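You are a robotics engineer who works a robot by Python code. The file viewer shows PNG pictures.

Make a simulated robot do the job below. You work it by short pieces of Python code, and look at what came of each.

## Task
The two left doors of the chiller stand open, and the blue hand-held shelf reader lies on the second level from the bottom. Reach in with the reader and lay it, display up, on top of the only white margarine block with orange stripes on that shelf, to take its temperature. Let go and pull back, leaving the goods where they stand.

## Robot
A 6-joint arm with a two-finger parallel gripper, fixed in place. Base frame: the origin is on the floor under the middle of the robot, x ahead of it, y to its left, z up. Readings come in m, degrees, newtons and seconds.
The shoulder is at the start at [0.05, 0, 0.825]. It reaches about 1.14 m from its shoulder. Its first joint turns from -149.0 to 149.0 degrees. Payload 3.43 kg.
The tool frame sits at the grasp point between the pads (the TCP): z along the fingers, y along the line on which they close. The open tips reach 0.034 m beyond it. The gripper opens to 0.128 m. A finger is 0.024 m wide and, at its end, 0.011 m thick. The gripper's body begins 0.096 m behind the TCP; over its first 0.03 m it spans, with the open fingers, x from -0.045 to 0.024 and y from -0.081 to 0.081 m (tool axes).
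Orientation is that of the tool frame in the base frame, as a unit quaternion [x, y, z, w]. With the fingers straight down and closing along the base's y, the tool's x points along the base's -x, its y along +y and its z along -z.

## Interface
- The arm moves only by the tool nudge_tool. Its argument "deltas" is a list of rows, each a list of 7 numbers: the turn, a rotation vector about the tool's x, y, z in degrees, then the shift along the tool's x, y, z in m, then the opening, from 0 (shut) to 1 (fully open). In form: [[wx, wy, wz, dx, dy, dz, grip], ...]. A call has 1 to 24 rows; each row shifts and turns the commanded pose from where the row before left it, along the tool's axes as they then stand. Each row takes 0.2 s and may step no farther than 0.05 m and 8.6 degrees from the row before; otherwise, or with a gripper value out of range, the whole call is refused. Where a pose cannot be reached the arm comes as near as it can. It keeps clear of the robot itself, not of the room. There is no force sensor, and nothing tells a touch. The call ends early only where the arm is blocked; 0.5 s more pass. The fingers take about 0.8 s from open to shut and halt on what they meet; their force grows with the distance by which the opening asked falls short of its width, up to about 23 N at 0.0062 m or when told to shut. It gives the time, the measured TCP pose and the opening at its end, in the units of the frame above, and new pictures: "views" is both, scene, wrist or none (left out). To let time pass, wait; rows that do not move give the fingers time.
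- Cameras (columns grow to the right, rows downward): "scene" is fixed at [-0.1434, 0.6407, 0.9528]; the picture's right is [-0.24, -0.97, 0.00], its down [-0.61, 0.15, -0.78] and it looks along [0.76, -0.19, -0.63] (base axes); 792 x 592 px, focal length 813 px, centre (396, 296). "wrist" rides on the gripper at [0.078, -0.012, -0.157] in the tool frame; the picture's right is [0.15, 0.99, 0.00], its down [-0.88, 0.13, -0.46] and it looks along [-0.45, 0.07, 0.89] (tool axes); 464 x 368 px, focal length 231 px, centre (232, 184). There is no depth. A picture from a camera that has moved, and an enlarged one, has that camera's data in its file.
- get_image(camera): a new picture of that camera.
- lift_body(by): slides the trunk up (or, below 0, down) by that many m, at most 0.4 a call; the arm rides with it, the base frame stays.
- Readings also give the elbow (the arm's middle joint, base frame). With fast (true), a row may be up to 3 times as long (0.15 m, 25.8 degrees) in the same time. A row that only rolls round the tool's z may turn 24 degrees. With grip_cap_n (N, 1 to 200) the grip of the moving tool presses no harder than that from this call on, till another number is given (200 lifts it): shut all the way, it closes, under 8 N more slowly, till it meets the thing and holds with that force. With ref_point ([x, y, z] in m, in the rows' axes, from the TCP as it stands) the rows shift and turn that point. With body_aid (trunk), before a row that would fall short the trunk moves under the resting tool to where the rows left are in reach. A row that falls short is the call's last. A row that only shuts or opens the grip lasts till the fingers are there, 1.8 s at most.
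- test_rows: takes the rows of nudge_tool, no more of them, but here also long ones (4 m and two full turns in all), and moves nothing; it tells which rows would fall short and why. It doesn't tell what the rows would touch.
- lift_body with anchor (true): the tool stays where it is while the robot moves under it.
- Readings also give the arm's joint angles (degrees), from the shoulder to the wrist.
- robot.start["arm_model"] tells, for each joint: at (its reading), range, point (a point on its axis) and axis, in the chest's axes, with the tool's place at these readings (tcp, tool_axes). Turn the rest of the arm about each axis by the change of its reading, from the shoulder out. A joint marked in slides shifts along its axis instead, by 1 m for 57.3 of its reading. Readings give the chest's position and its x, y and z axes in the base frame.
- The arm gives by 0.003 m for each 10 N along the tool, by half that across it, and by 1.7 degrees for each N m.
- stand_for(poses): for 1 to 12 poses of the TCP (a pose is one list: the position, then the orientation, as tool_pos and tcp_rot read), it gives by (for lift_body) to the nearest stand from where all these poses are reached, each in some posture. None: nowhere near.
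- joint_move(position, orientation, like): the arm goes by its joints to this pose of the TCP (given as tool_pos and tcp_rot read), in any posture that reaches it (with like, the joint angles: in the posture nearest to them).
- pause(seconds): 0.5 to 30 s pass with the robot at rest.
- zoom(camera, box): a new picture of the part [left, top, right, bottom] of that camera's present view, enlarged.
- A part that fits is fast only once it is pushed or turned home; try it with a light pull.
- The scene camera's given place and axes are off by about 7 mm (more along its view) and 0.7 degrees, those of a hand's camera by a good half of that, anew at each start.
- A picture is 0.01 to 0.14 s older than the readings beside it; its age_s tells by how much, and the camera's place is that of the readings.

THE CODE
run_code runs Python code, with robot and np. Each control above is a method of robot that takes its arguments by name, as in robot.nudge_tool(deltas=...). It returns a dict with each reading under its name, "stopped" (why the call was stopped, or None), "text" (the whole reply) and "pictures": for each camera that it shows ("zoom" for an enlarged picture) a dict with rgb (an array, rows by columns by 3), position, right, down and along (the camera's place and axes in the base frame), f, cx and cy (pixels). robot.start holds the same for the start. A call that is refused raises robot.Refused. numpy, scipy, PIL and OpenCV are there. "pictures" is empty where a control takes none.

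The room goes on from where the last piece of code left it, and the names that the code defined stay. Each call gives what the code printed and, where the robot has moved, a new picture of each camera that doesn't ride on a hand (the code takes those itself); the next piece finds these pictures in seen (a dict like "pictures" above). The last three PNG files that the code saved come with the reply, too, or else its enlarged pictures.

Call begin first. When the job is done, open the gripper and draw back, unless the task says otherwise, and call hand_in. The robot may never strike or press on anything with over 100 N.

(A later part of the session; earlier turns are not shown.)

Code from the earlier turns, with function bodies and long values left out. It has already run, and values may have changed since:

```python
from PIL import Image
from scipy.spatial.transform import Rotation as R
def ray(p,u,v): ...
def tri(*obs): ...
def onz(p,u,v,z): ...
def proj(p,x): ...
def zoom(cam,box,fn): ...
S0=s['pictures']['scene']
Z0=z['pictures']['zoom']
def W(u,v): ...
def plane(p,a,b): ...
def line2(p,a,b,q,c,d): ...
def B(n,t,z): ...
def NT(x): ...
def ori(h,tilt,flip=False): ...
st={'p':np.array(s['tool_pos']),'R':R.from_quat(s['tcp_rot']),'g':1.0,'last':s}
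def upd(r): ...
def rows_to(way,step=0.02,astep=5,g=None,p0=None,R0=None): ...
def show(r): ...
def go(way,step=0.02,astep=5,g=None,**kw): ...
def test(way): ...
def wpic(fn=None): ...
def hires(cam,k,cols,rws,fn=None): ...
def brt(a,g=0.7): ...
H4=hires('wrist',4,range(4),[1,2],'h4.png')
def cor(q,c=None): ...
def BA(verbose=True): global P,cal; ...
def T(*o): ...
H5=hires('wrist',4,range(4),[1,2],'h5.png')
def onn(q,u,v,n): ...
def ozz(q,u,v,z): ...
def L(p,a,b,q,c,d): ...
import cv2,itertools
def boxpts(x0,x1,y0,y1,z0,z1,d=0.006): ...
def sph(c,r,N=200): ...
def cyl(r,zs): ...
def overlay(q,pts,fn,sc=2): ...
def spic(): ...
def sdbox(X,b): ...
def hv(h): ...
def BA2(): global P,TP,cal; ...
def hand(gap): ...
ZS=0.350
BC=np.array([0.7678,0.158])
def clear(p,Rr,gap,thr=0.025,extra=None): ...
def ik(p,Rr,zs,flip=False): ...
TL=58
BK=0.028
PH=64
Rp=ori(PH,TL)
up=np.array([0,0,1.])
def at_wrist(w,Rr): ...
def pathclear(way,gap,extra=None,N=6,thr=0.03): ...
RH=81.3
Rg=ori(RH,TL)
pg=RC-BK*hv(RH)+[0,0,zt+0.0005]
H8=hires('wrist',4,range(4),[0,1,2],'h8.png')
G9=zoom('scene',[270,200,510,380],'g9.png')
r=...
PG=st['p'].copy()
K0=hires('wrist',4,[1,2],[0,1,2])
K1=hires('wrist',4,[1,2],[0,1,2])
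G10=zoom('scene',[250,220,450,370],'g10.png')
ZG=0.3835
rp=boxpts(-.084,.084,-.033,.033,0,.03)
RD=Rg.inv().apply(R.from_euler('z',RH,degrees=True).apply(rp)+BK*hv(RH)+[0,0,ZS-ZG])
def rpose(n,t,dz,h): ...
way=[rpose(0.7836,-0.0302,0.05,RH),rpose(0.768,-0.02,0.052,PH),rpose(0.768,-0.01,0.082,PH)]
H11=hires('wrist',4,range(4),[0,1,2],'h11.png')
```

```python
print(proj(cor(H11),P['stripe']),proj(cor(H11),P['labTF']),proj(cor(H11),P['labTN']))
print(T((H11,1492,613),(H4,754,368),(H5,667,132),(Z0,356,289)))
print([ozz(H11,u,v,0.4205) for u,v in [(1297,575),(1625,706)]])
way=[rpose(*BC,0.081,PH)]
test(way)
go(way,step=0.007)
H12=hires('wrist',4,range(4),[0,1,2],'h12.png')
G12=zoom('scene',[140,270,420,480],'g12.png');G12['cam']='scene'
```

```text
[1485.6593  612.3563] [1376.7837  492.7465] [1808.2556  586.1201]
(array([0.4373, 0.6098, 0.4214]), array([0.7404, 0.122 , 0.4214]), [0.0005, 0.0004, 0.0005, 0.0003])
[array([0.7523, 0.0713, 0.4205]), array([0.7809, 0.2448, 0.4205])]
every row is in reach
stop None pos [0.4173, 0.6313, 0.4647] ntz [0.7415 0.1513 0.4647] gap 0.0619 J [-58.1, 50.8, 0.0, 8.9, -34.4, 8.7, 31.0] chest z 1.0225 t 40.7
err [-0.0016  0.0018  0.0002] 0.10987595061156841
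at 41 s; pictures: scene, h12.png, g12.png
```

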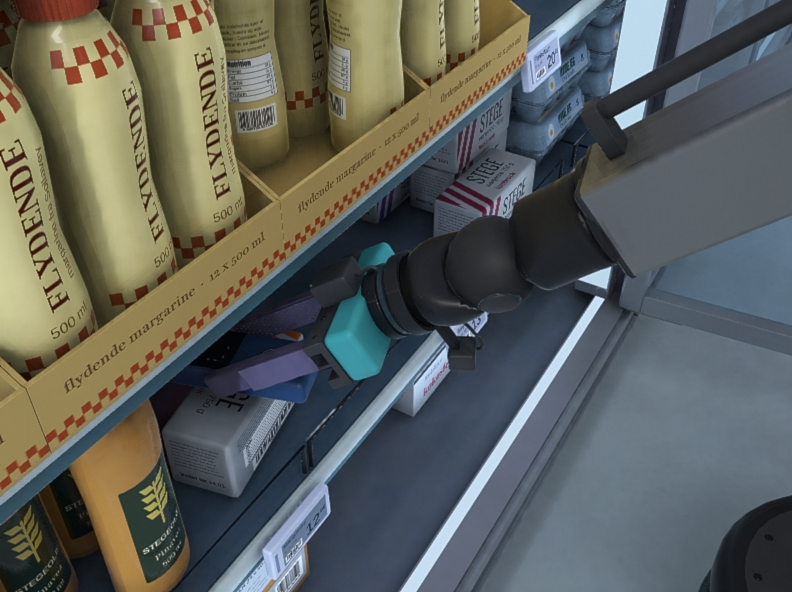

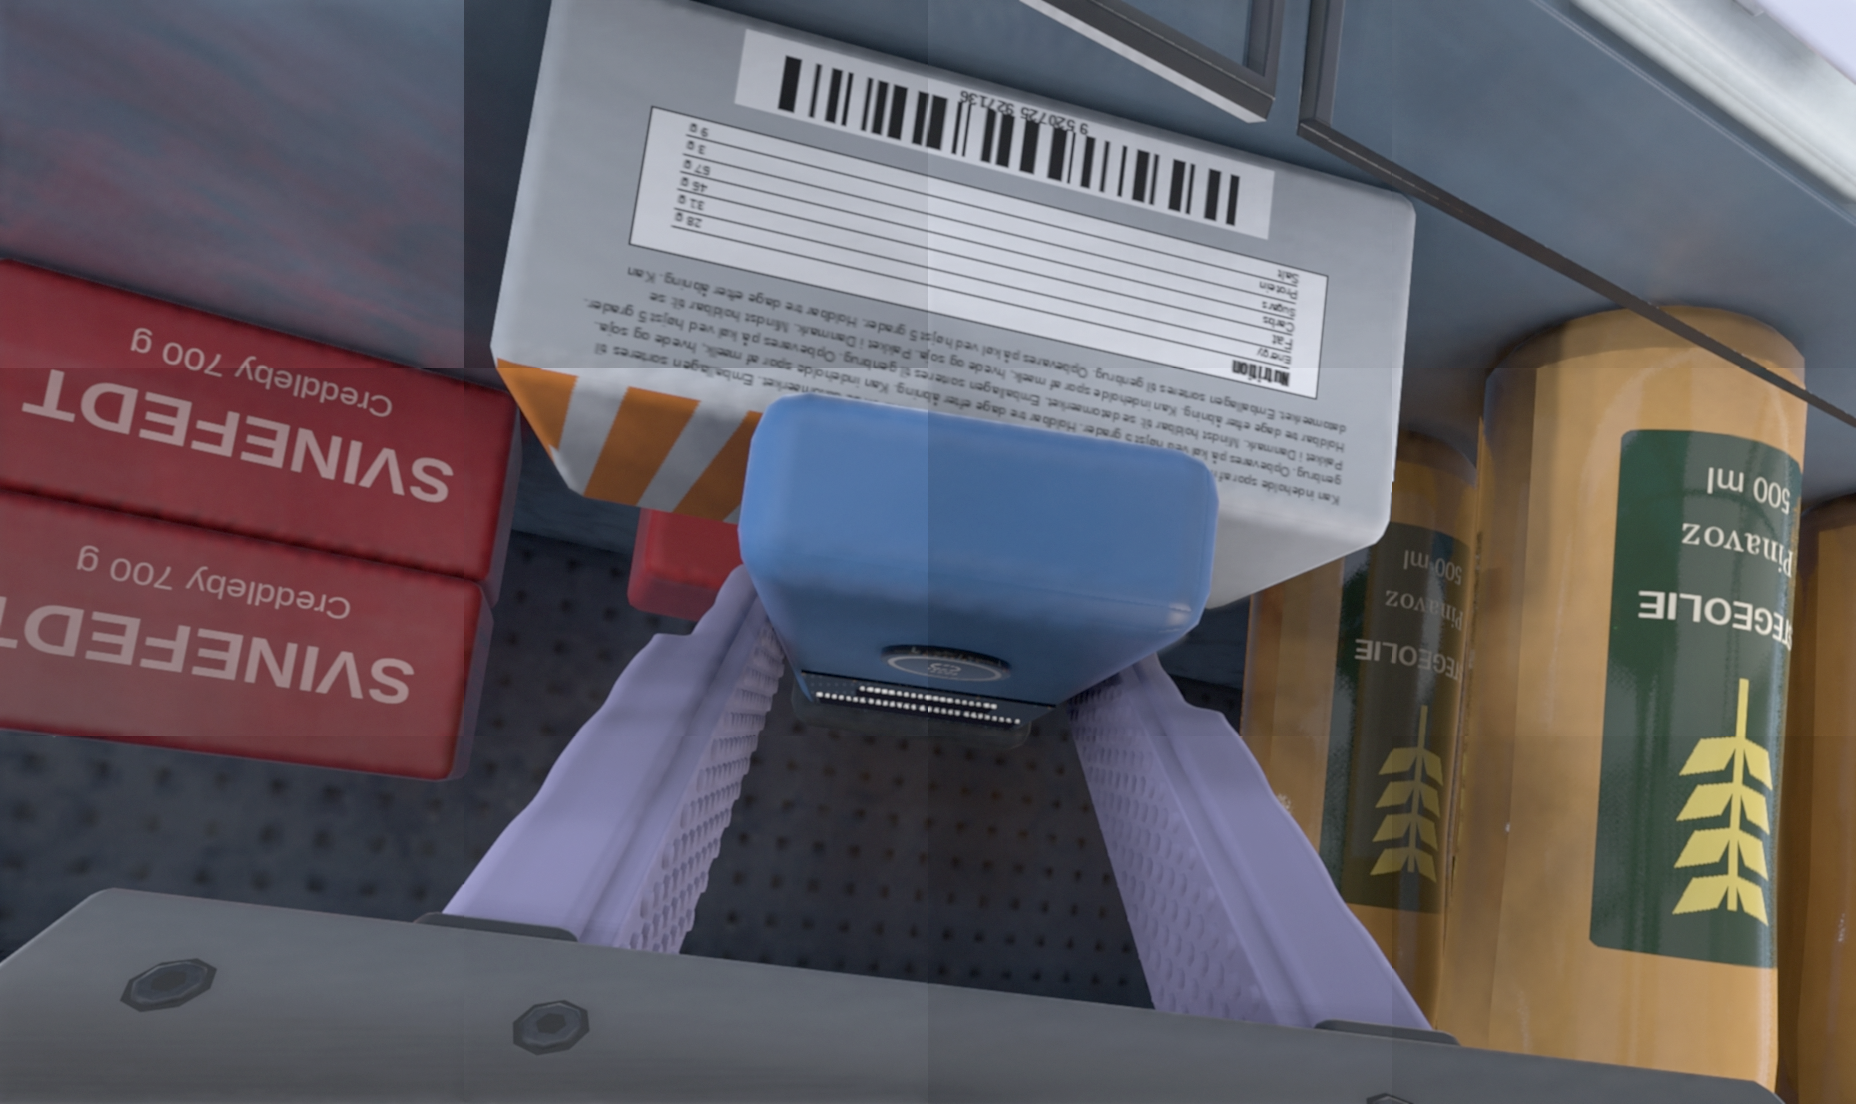

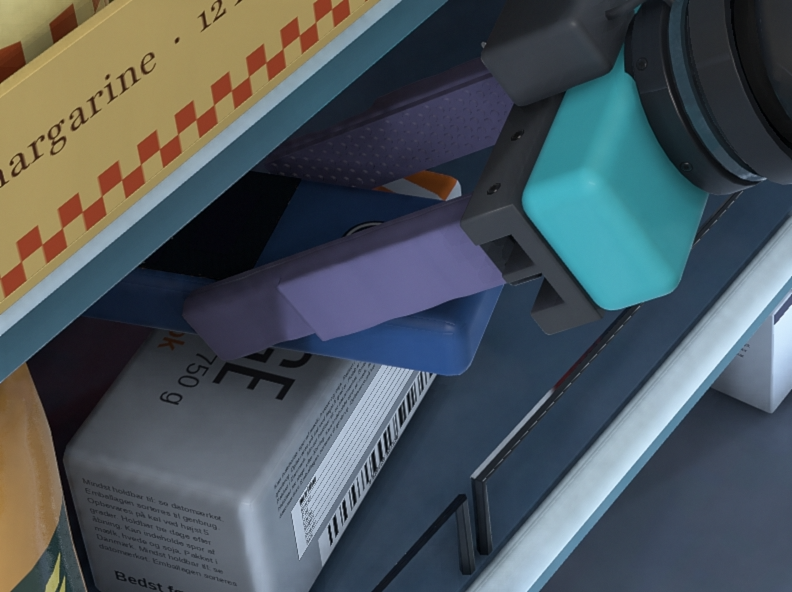

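```python
def dz(d,g=0.0):
    v=Rp.inv().apply([0,0,d]);r=robot.nudge_tool(deltas=[[0,0,0,*map(float,v),g],[0,0,0,0,0,0,g]]);upd(r);return r
def snap():
    a=robot.zoom(camera='scene',box=[220,345,352,444])['pictures']['zoom']['rgb']
    b=robot.zoom(camera='wrist',box=[174,92,290,184])['pictures']['zoom']['rgb']
    c=robot.zoom(camera='wrist',box=[174,0,290,92])['pictures']['zoom']['rgb']
    return a,b,c
def shift(a,b,box):
    x0,y0,x1,y1=box;g=lambda im:cv2.cvtColor(im,cv2.COLOR_RGB2GRAY).astype(np.float32)
    m=cv2.matchTemplate(g(b),g(a)[y0:y1,x0:x1],cv2.TM_CCOEFF_NORMED);_,mx,_,(u,v)=cv2.minMaxLoc(m)
    sub=lambda l,c,r:0.5*(l-r)/(l-2*c+r)
    du=sub(*m[v,u-1:u+2]) if 0<u<m.shape[1]-1 else 0;dv=sub(*m[v-1:v+2,u]) if 0<v<m.shape[0]-1 else 0
    return round(u+du-x0,1),round(v+dv-y0,1),round(mx,2)
SN=[snap()]
for d in (-0.004,-0.003,-0.002):
    r=dz(d);SN.append(snap())
    print(d,r['tool_pos'],r['stopped'],'scene reader',shift(SN[0][0],SN[-1][0],(440,270,560,370)),'wrist button',shift(SN[0][1],SN[-1][1],(170,260,330,325)),'wrist label',shift(SN[0][2],SN[-1][2],(80,100,300,200)))
Image.fromarray(brt(np.hstack([SN[0][0],SN[-1][0]]))).save('sn.png')
```

```text
-0.004 [0.4186, 0.631, 0.4616] None scene reader (np.float32(0.9), np.float32(12.8), 0.85) wrist button (np.float32(0.0), np.float32(-0.0), 0.99) wrist label (np.float32(2.7), np.float32(20.1), 0.99)
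-0.003 [0.4198, 0.6327, 0.4584] None scene reader (np.float32(1.9), np.float32(21.9), 0.87) wrist button (np.float32(-0.0), np.float32(0.0), 0.99) wrist label (np.float32(4.8), np.float32(35.2), 0.98)
-0.002 [0.4197, 0.6308, 0.4555] None scene reader (np.float32(7.3), np.float32(38.1), 0.86) wrist button (np.float32(-0.1), np.float32(0.0), 0.98) wrist label (np.float32(0.7), np.float32(53.9), 0.98)
at 42 s; pictures: scene, sn.png
```

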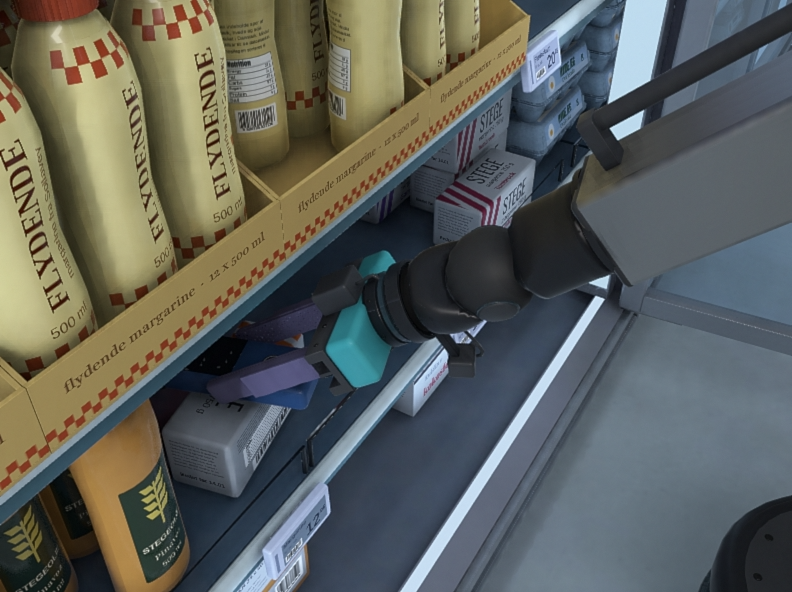

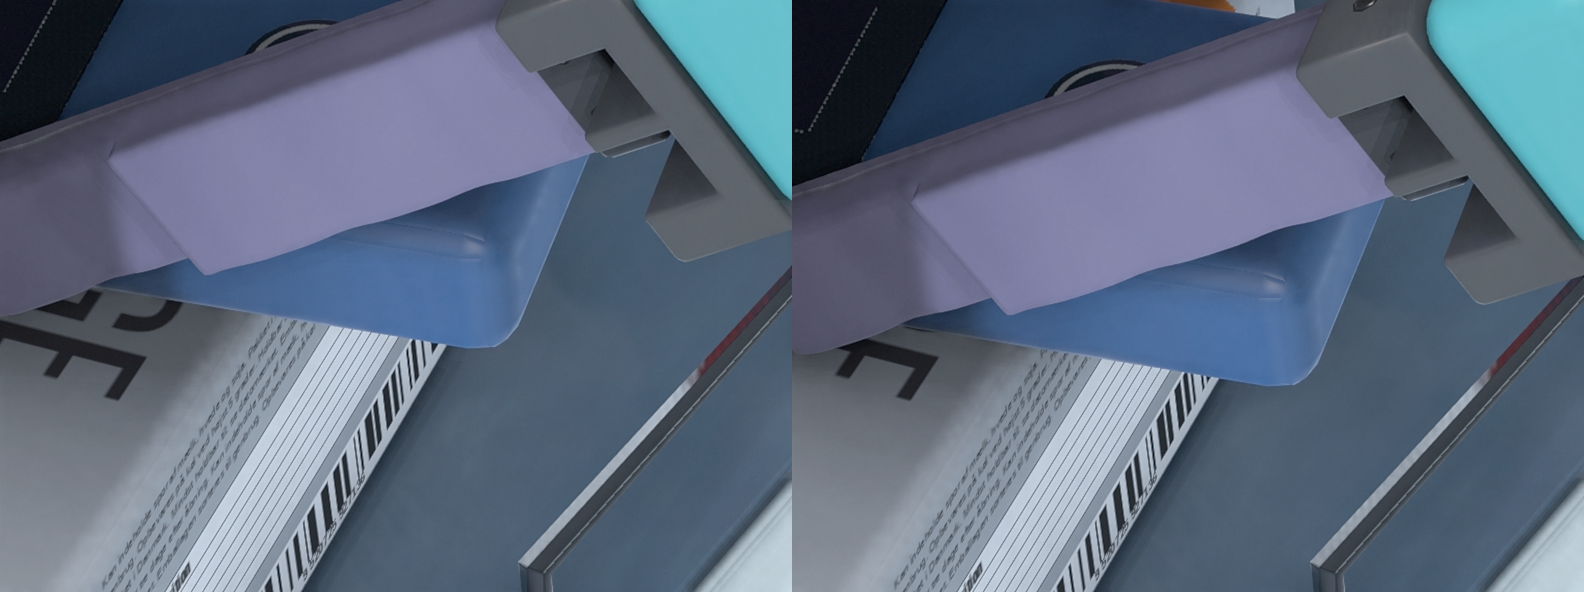

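```python
for d in (-0.0015,-0.0015):
    r=dz(d);SN.append(snap())
    a=shift(SN[-2][0],SN[-1][0],(440,300,560,400));b=shift(SN[0][1],SN[-1][1],(170,260,330,325))
    print(d,r['tool_pos'],r['tcp_rot'],r['stopped'],'scene reader',a,'wrist button',b,'wrist label',shift(SN[-2][2],SN[-1][2],(80,150,300,250)))
    if a[1]<2 or abs(b[1])>1: break
Image.fromarray(brt(np.hstack([SN[-2][0],SN[-1][0]]))).save('sn.png')
G13=zoom('scene',[160,340,292,439],'g13.png');Image.fromarray(brt(G13['rgb'],0.55)).save('g13.png')
```

```text
-0.0015 [0.4198, 0.6307, 0.4555] [-0.463, 0.742, 0.257, 0.412] None scene reader (np.float32(-0.1), np.float32(-0.4), 0.97) wrist button (np.float32(0.0), np.float32(0.0), 0.99) wrist label (np.float32(0.6), np.float32(0.0), 0.99)
at 43 s; pictures: scene, sn.png, g13.png
```

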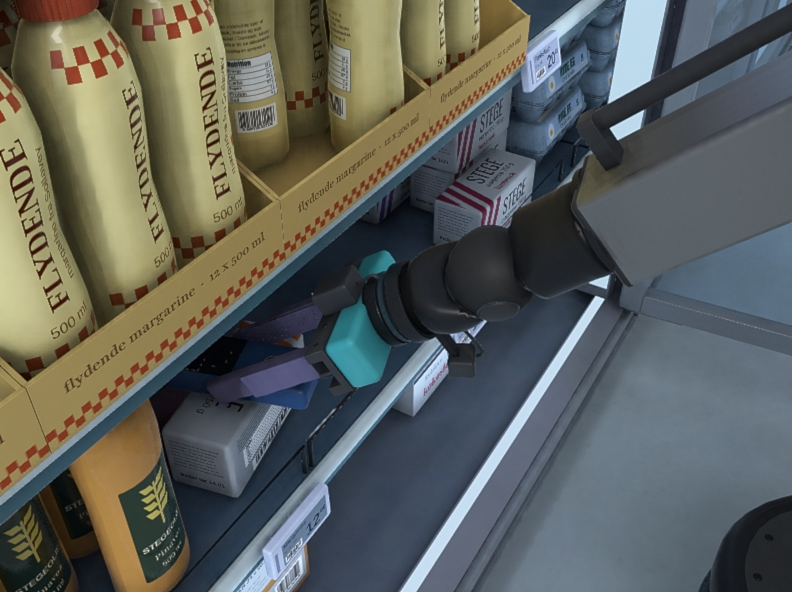

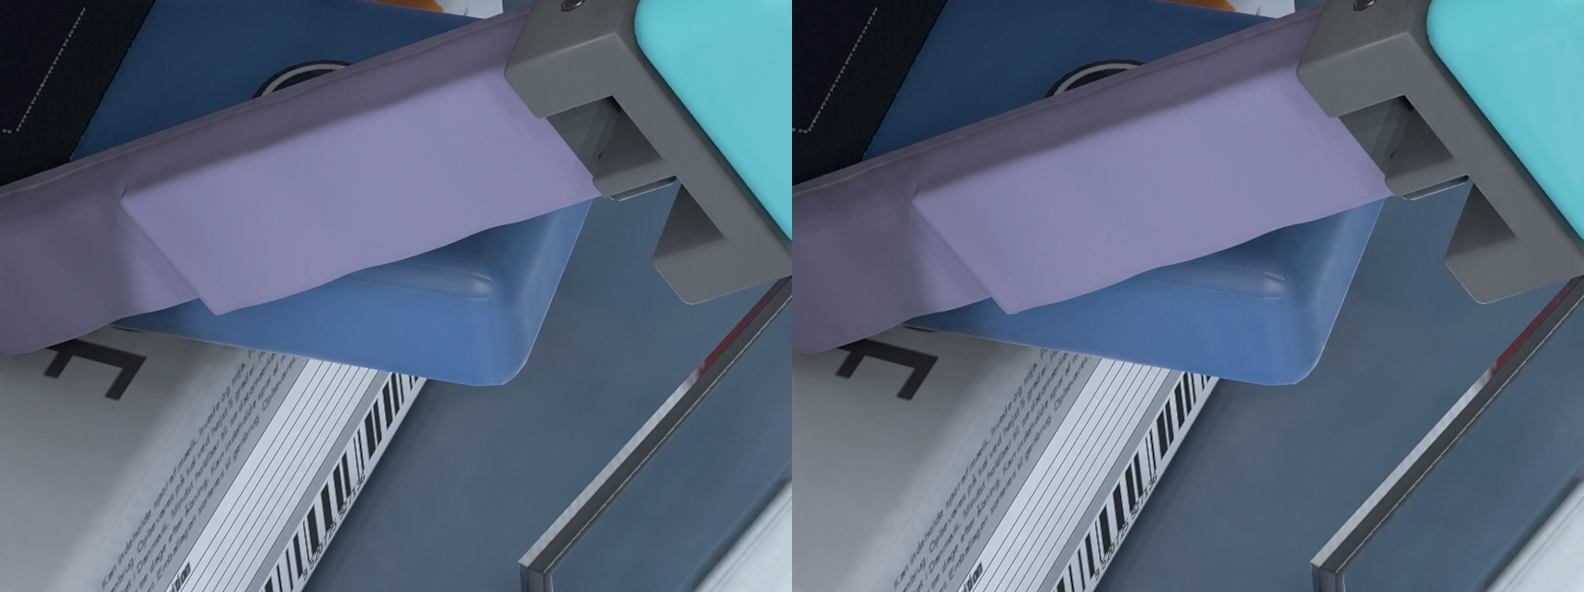

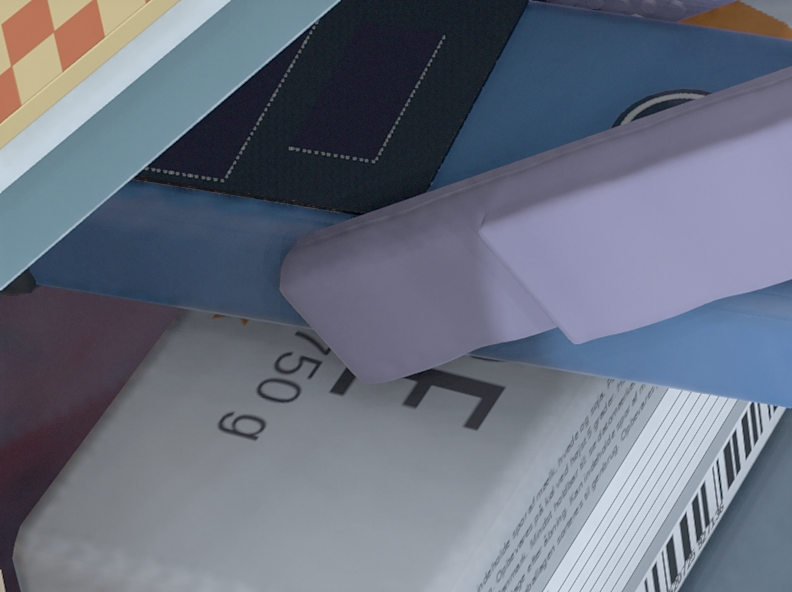

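```python
for d in (-0.0015,):
    r=dz(d);SN.append(snap())
    a=shift(SN[-2][0],SN[-1][0],(440,300,560,400));b=shift(SN[0][1],SN[-1][1],(170,260,330,325))
    print(d,r['tool_pos'],r['tcp_rot'],r['stopped'],'scene reader',a,'wrist button',b,'wrist label',shift(SN[-2][2],SN[-1][2],(80,150,300,250)),'rear',shift(SN[0][1],SN[-1][1],(40,15,120,90)))
```

```text
-0.0015 [0.4196, 0.6311, 0.4552] [-0.462, 0.742, 0.256, 0.412] None scene reader (np.float32(-1.9), np.float32(4.0), 0.97) wrist button (np.float32(-0.0), np.float32(0.0), 0.99) wrist label (np.float32(-1.2), np.float32(2.2), 1.0) rear (np.float32(-11.1), np.float32(62.5), 0.81)
at 43 s; pictures: scene, 196_zoom.png, 197_zoom.png, 198_zoom.png
```

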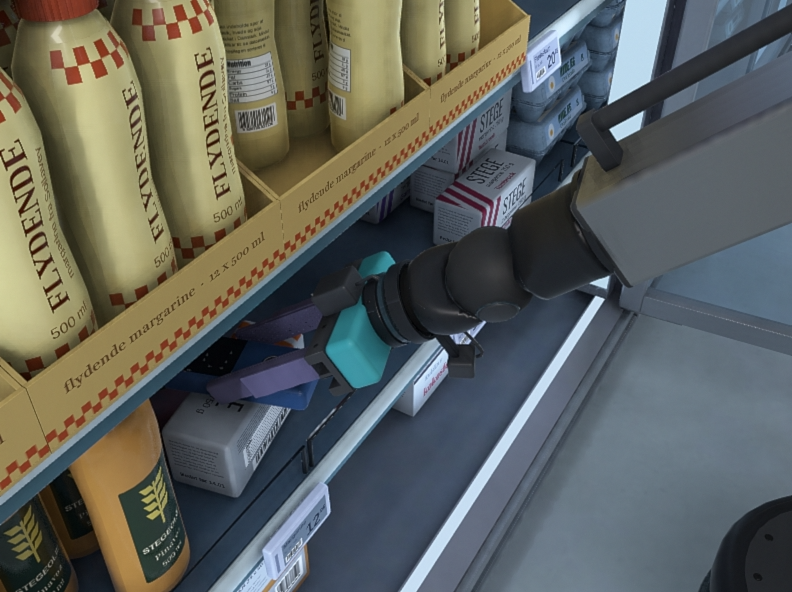

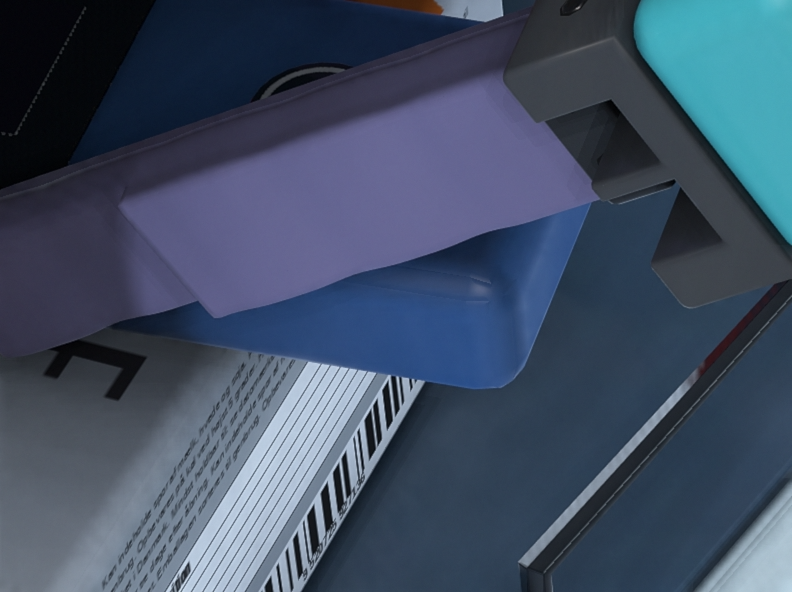

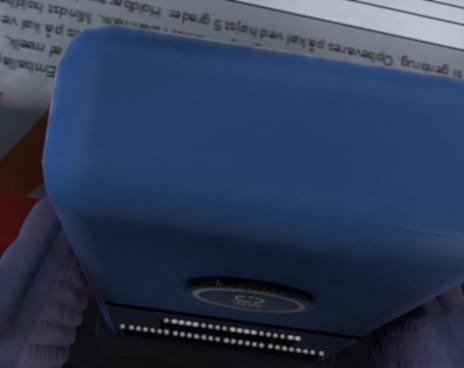

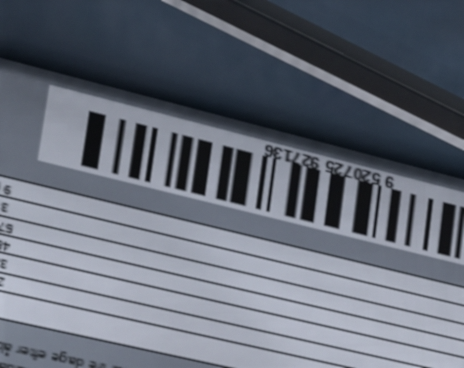

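```python
v=Rp.inv().apply([0,0,0.001])
rows=[[0,0,0,*map(float,v),0.42]]+[[0,0,0,0,0,0,g] for g in (0.46,0.49,0.53,0.58,0.64,0.70,0.70)]
r=robot.nudge_tool(deltas=rows);upd(r);show(r);st['g']=0.70
H14=hires('wrist',4,range(4),[0,1,2],'h14.png')
G14=zoom('scene',[140,270,420,480],'g14.png');G14['cam']='scene'
```

```text
stop None pos [0.4198, 0.631, 0.4551] ntz [0.743  0.1493 0.4551] gap 0.0895 J [-58.0, 50.2, 0.0, 9.3, -33.2, 9.1, 29.6] chest z 1.0225 t 46.4
at 46 s; pictures: scene, h14.png, g14.png
```

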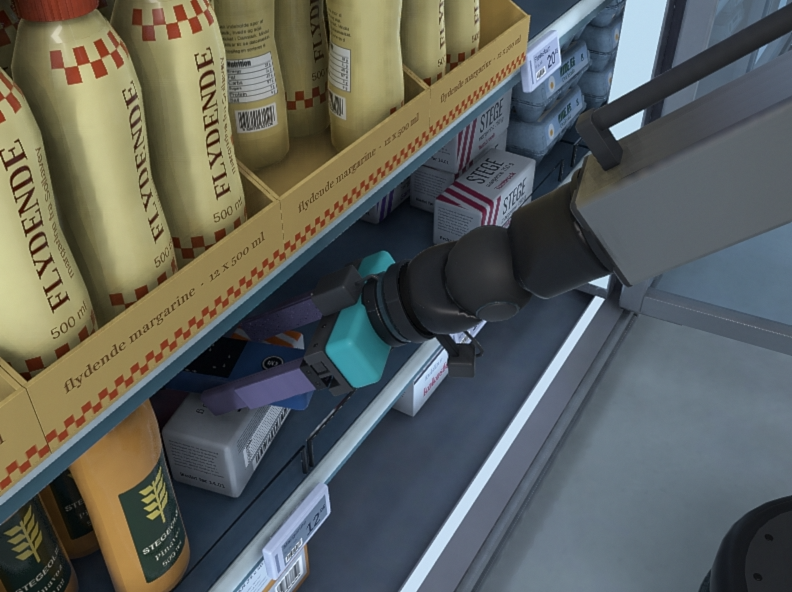

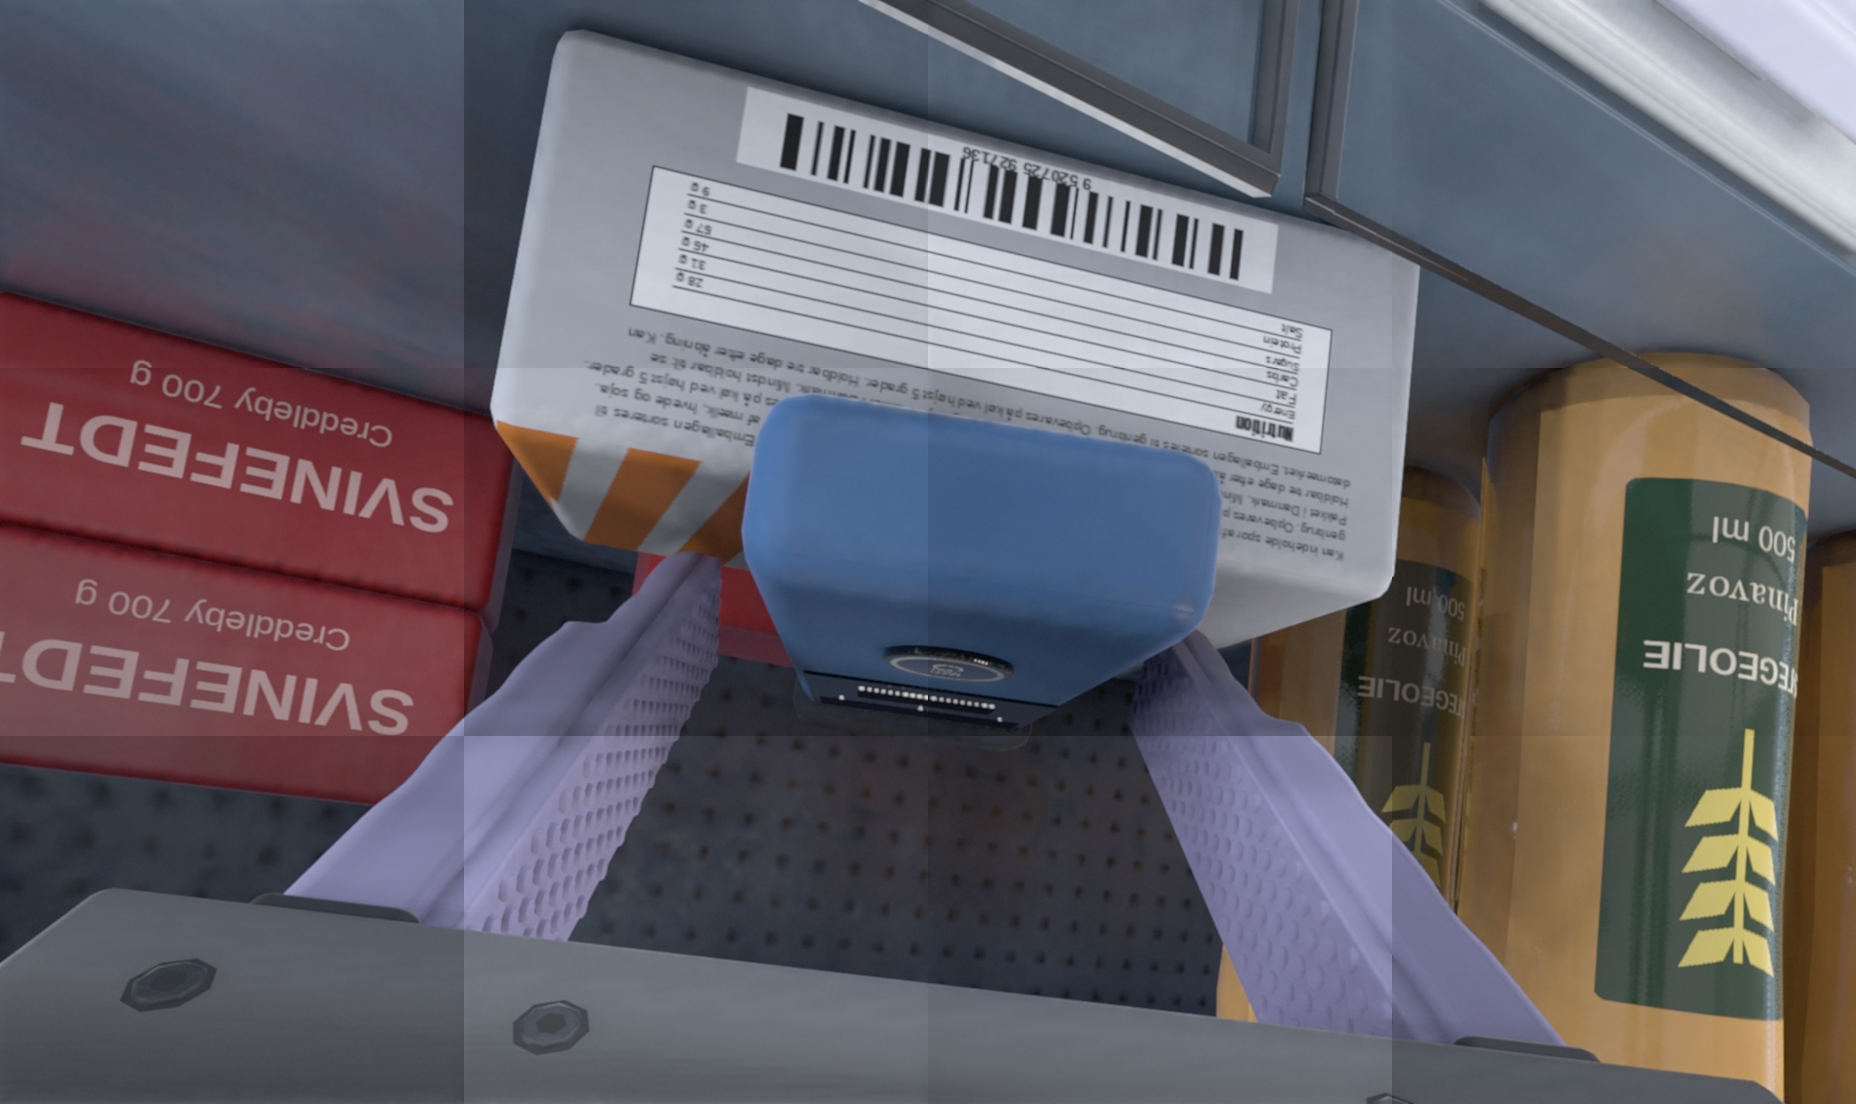

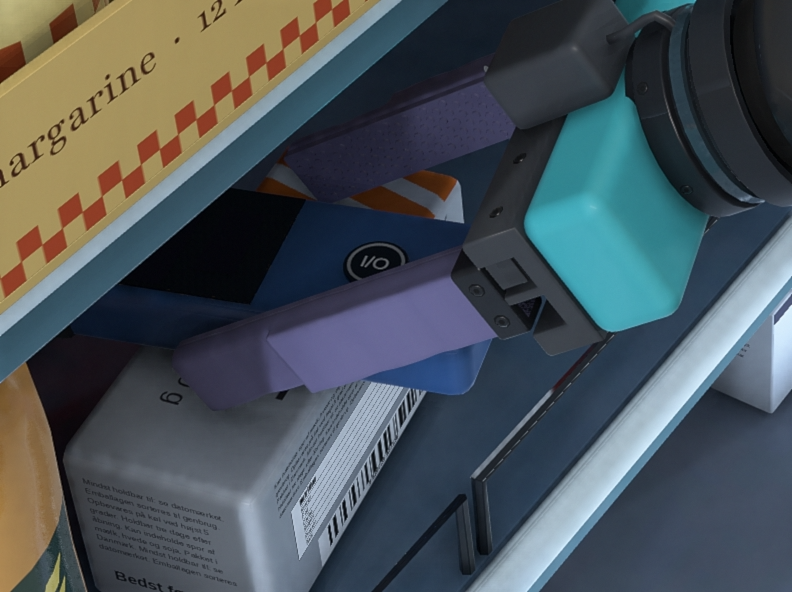

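```python
p0=st['p'].copy()
way=[(p0-0.015*hv(PH)+0.01*up,Rp),(p0-0.08*hv(PH)+0.03*up,Rp),(p0-0.16*hv(PH)+0.035*up,Rp)]
print(pathclear(way,0.09),[ik(*a,1.0235,True) for a in way]);test(way)
go(way[:2],step=0.008)
```

```text
[(0.009, ('fingL', 'block')), (0.009, ('fingR', 'block')), (0.02, ('box', 'upper')), (0.028, ('box', 'upper2'))] [array([-57.6,  49.9,   8.1, -34.3,   9.6,  30.5]), array([-56.7,  47.4,   4.6, -30.9,  12.1,  26.5]), array([-55.1,  42.1,   1.2, -26.2,  17.3,  20.4])]
every row is in reach
stop None pos [0.3847, 0.5596, 0.484] ntz [0.6677 0.1237 0.484 ] gap 0.0895 J [-56.8, 47.5, 0.0, 4.7, -30.4, 11.8, 26.0] chest z 1.0225 t 49.3
err [-0.      0.0005 -0.0011] 0.12416898990860457
at 49 s; pictures: scene
```

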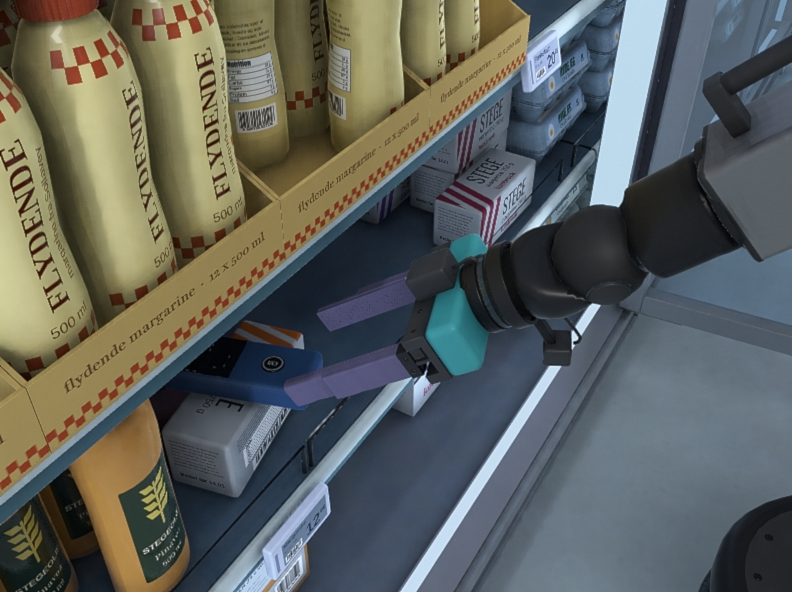

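```python
go(way[2:],step=0.012)
H15=hires('wrist',4,range(4),[0,1,2],'h15.png')
w2=[(B(0.53,-0.06,0.49),ori(78,56))]
print(pathclear(w2,0.128,thr=0.05),ik(*w2[0],1.0235,True));test(w2)
go(w2,g=1.0)
r=robot.pause(seconds=3);upd(r)
G16=zoom('scene',[130,290,370,470],'g16.png');G16['cam']='scene';Image.fromarray(brt(G16['rgb'])).save('g16.png')
Sx=spic()
d=np.abs(cv2.GaussianBlur(Sx['rgb'].astype(np.float32),(0,0),1)-cv2.GaussianBlur(S0['rgb'].astype(np.float32),(0,0),1)).mean(2)
Image.fromarray(np.clip(d*5,0,255).astype(np.uint8)).save('diff.png')
```

```text
stop None pos [0.3489, 0.488, 0.4886] ntz [0.5918 0.0984 0.4886] gap 0.0895 J [-55.4, 42.1, 0.0, 1.4, -25.1, 17.0, 19.5] chest z 1.0225 t 51.8
err [-0.0008  0.0008 -0.0015] 0.12416898990860457
[] [-22.   41.5   0.4 -91.9  43.4  53. ]
every row is in reach
stop None pos [0.4154, 0.3315, 0.492] ntz [ 0.5281 -0.0593  0.492 ] gap 0.1277 J [-22.3, 41.7, 0.0, 0.4, -91.8, 43.7, 53.5] chest z 1.0225 t 54.0
err [-0.0018 -0.0008  0.002 ] 0.5540447409759147
at 57 s; pictures: scene, h15.png, g16.png, diff.png
```

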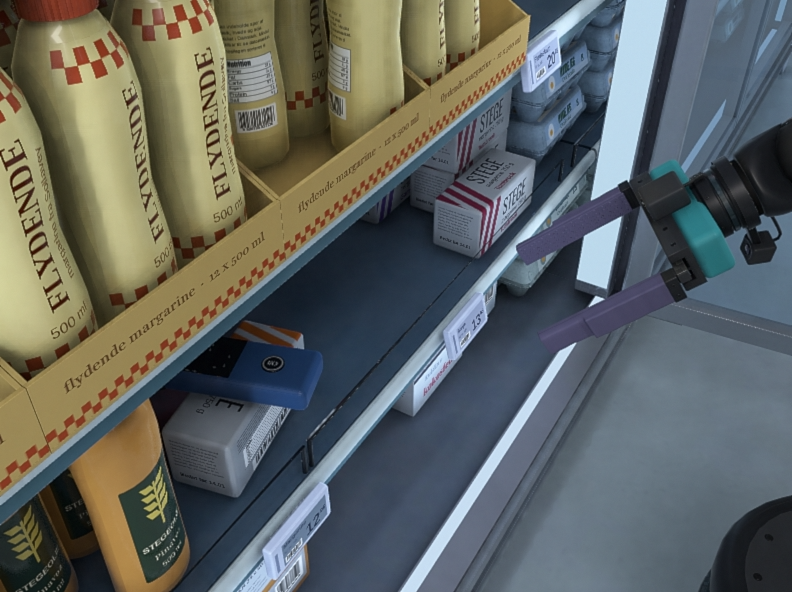

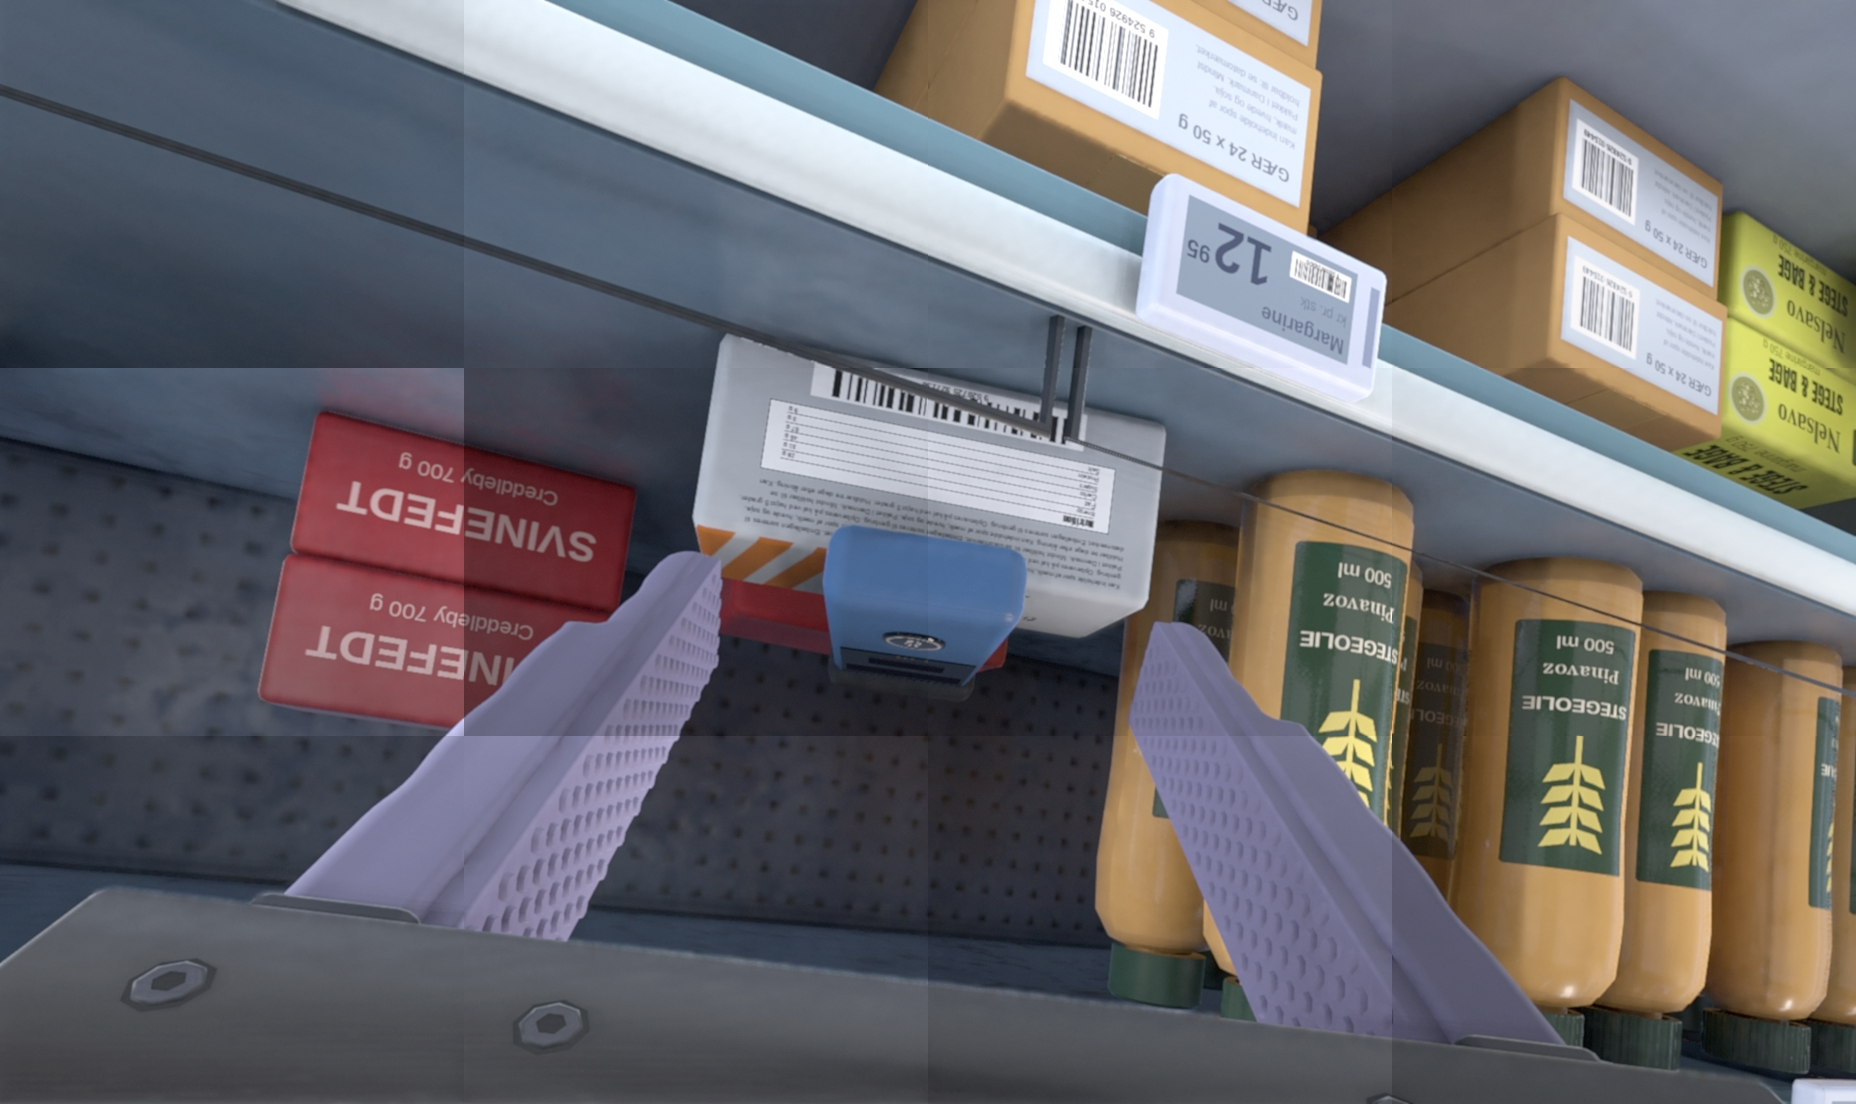

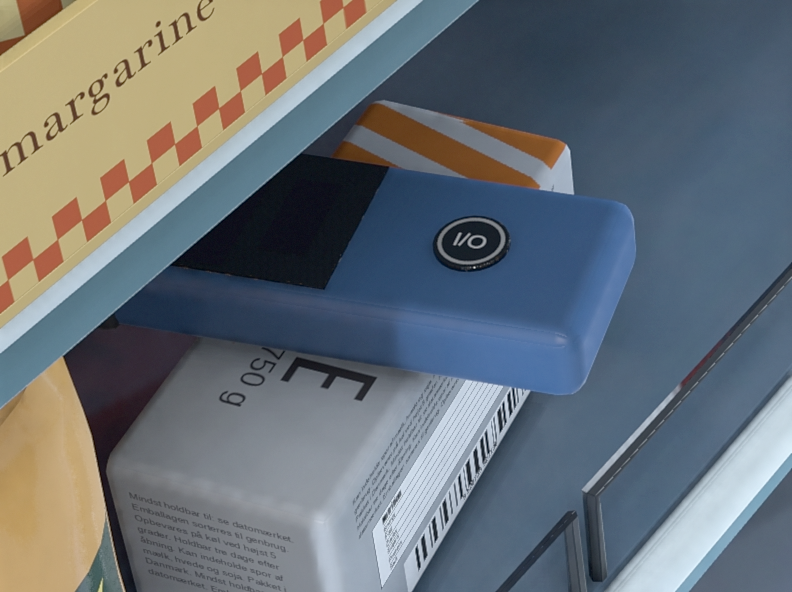

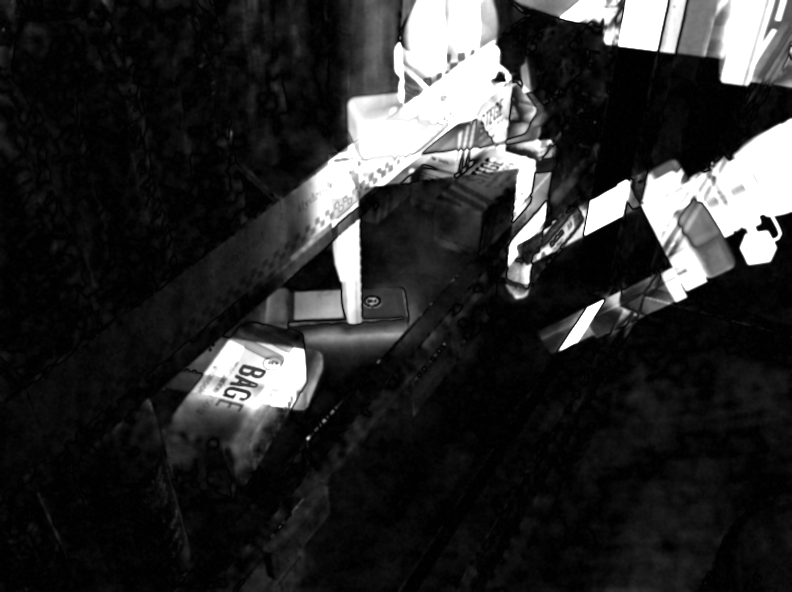

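```python
b=T((G16,471,241),(H15,913,640));nl=T((G16,326,289),(H15,984,667));nr=T((G16,390,167),(H15,840,647))
print(b,nl,nr)
print('centre',NT(b[0]+0.0435*hv(PH)),'block',BC)
print('block label now',proj(cor(H15),P['labTF']),'seen (761,467)',proj(cor(H15),P['labTN']),'seen (1108,534)')
```

```text
(array([0.4132, 0.618 , 0.4504]), array([0.7291, 0.1448, 0.4504]), [0.0005, 0.0005]) (array([0.4016, 0.6594, 0.451 ]), array([0.7503, 0.1823, 0.451 ]), [0.0001, 0.0001]) (array([0.4507, 0.6369, 0.4505]), array([0.7691, 0.1317, 0.4505]), [0.0009, 0.0009])
centre [0.7703 0.159  0.4504] block [0.7678 0.158 ]
block label now [762.0458 460.5588] seen (761,467) [1110.5559  530.6401] seen (1108,534)
at 57 s; pictures: none, as the robot has not moved
```

Request:
hand_in()

```text
Handed in.
```

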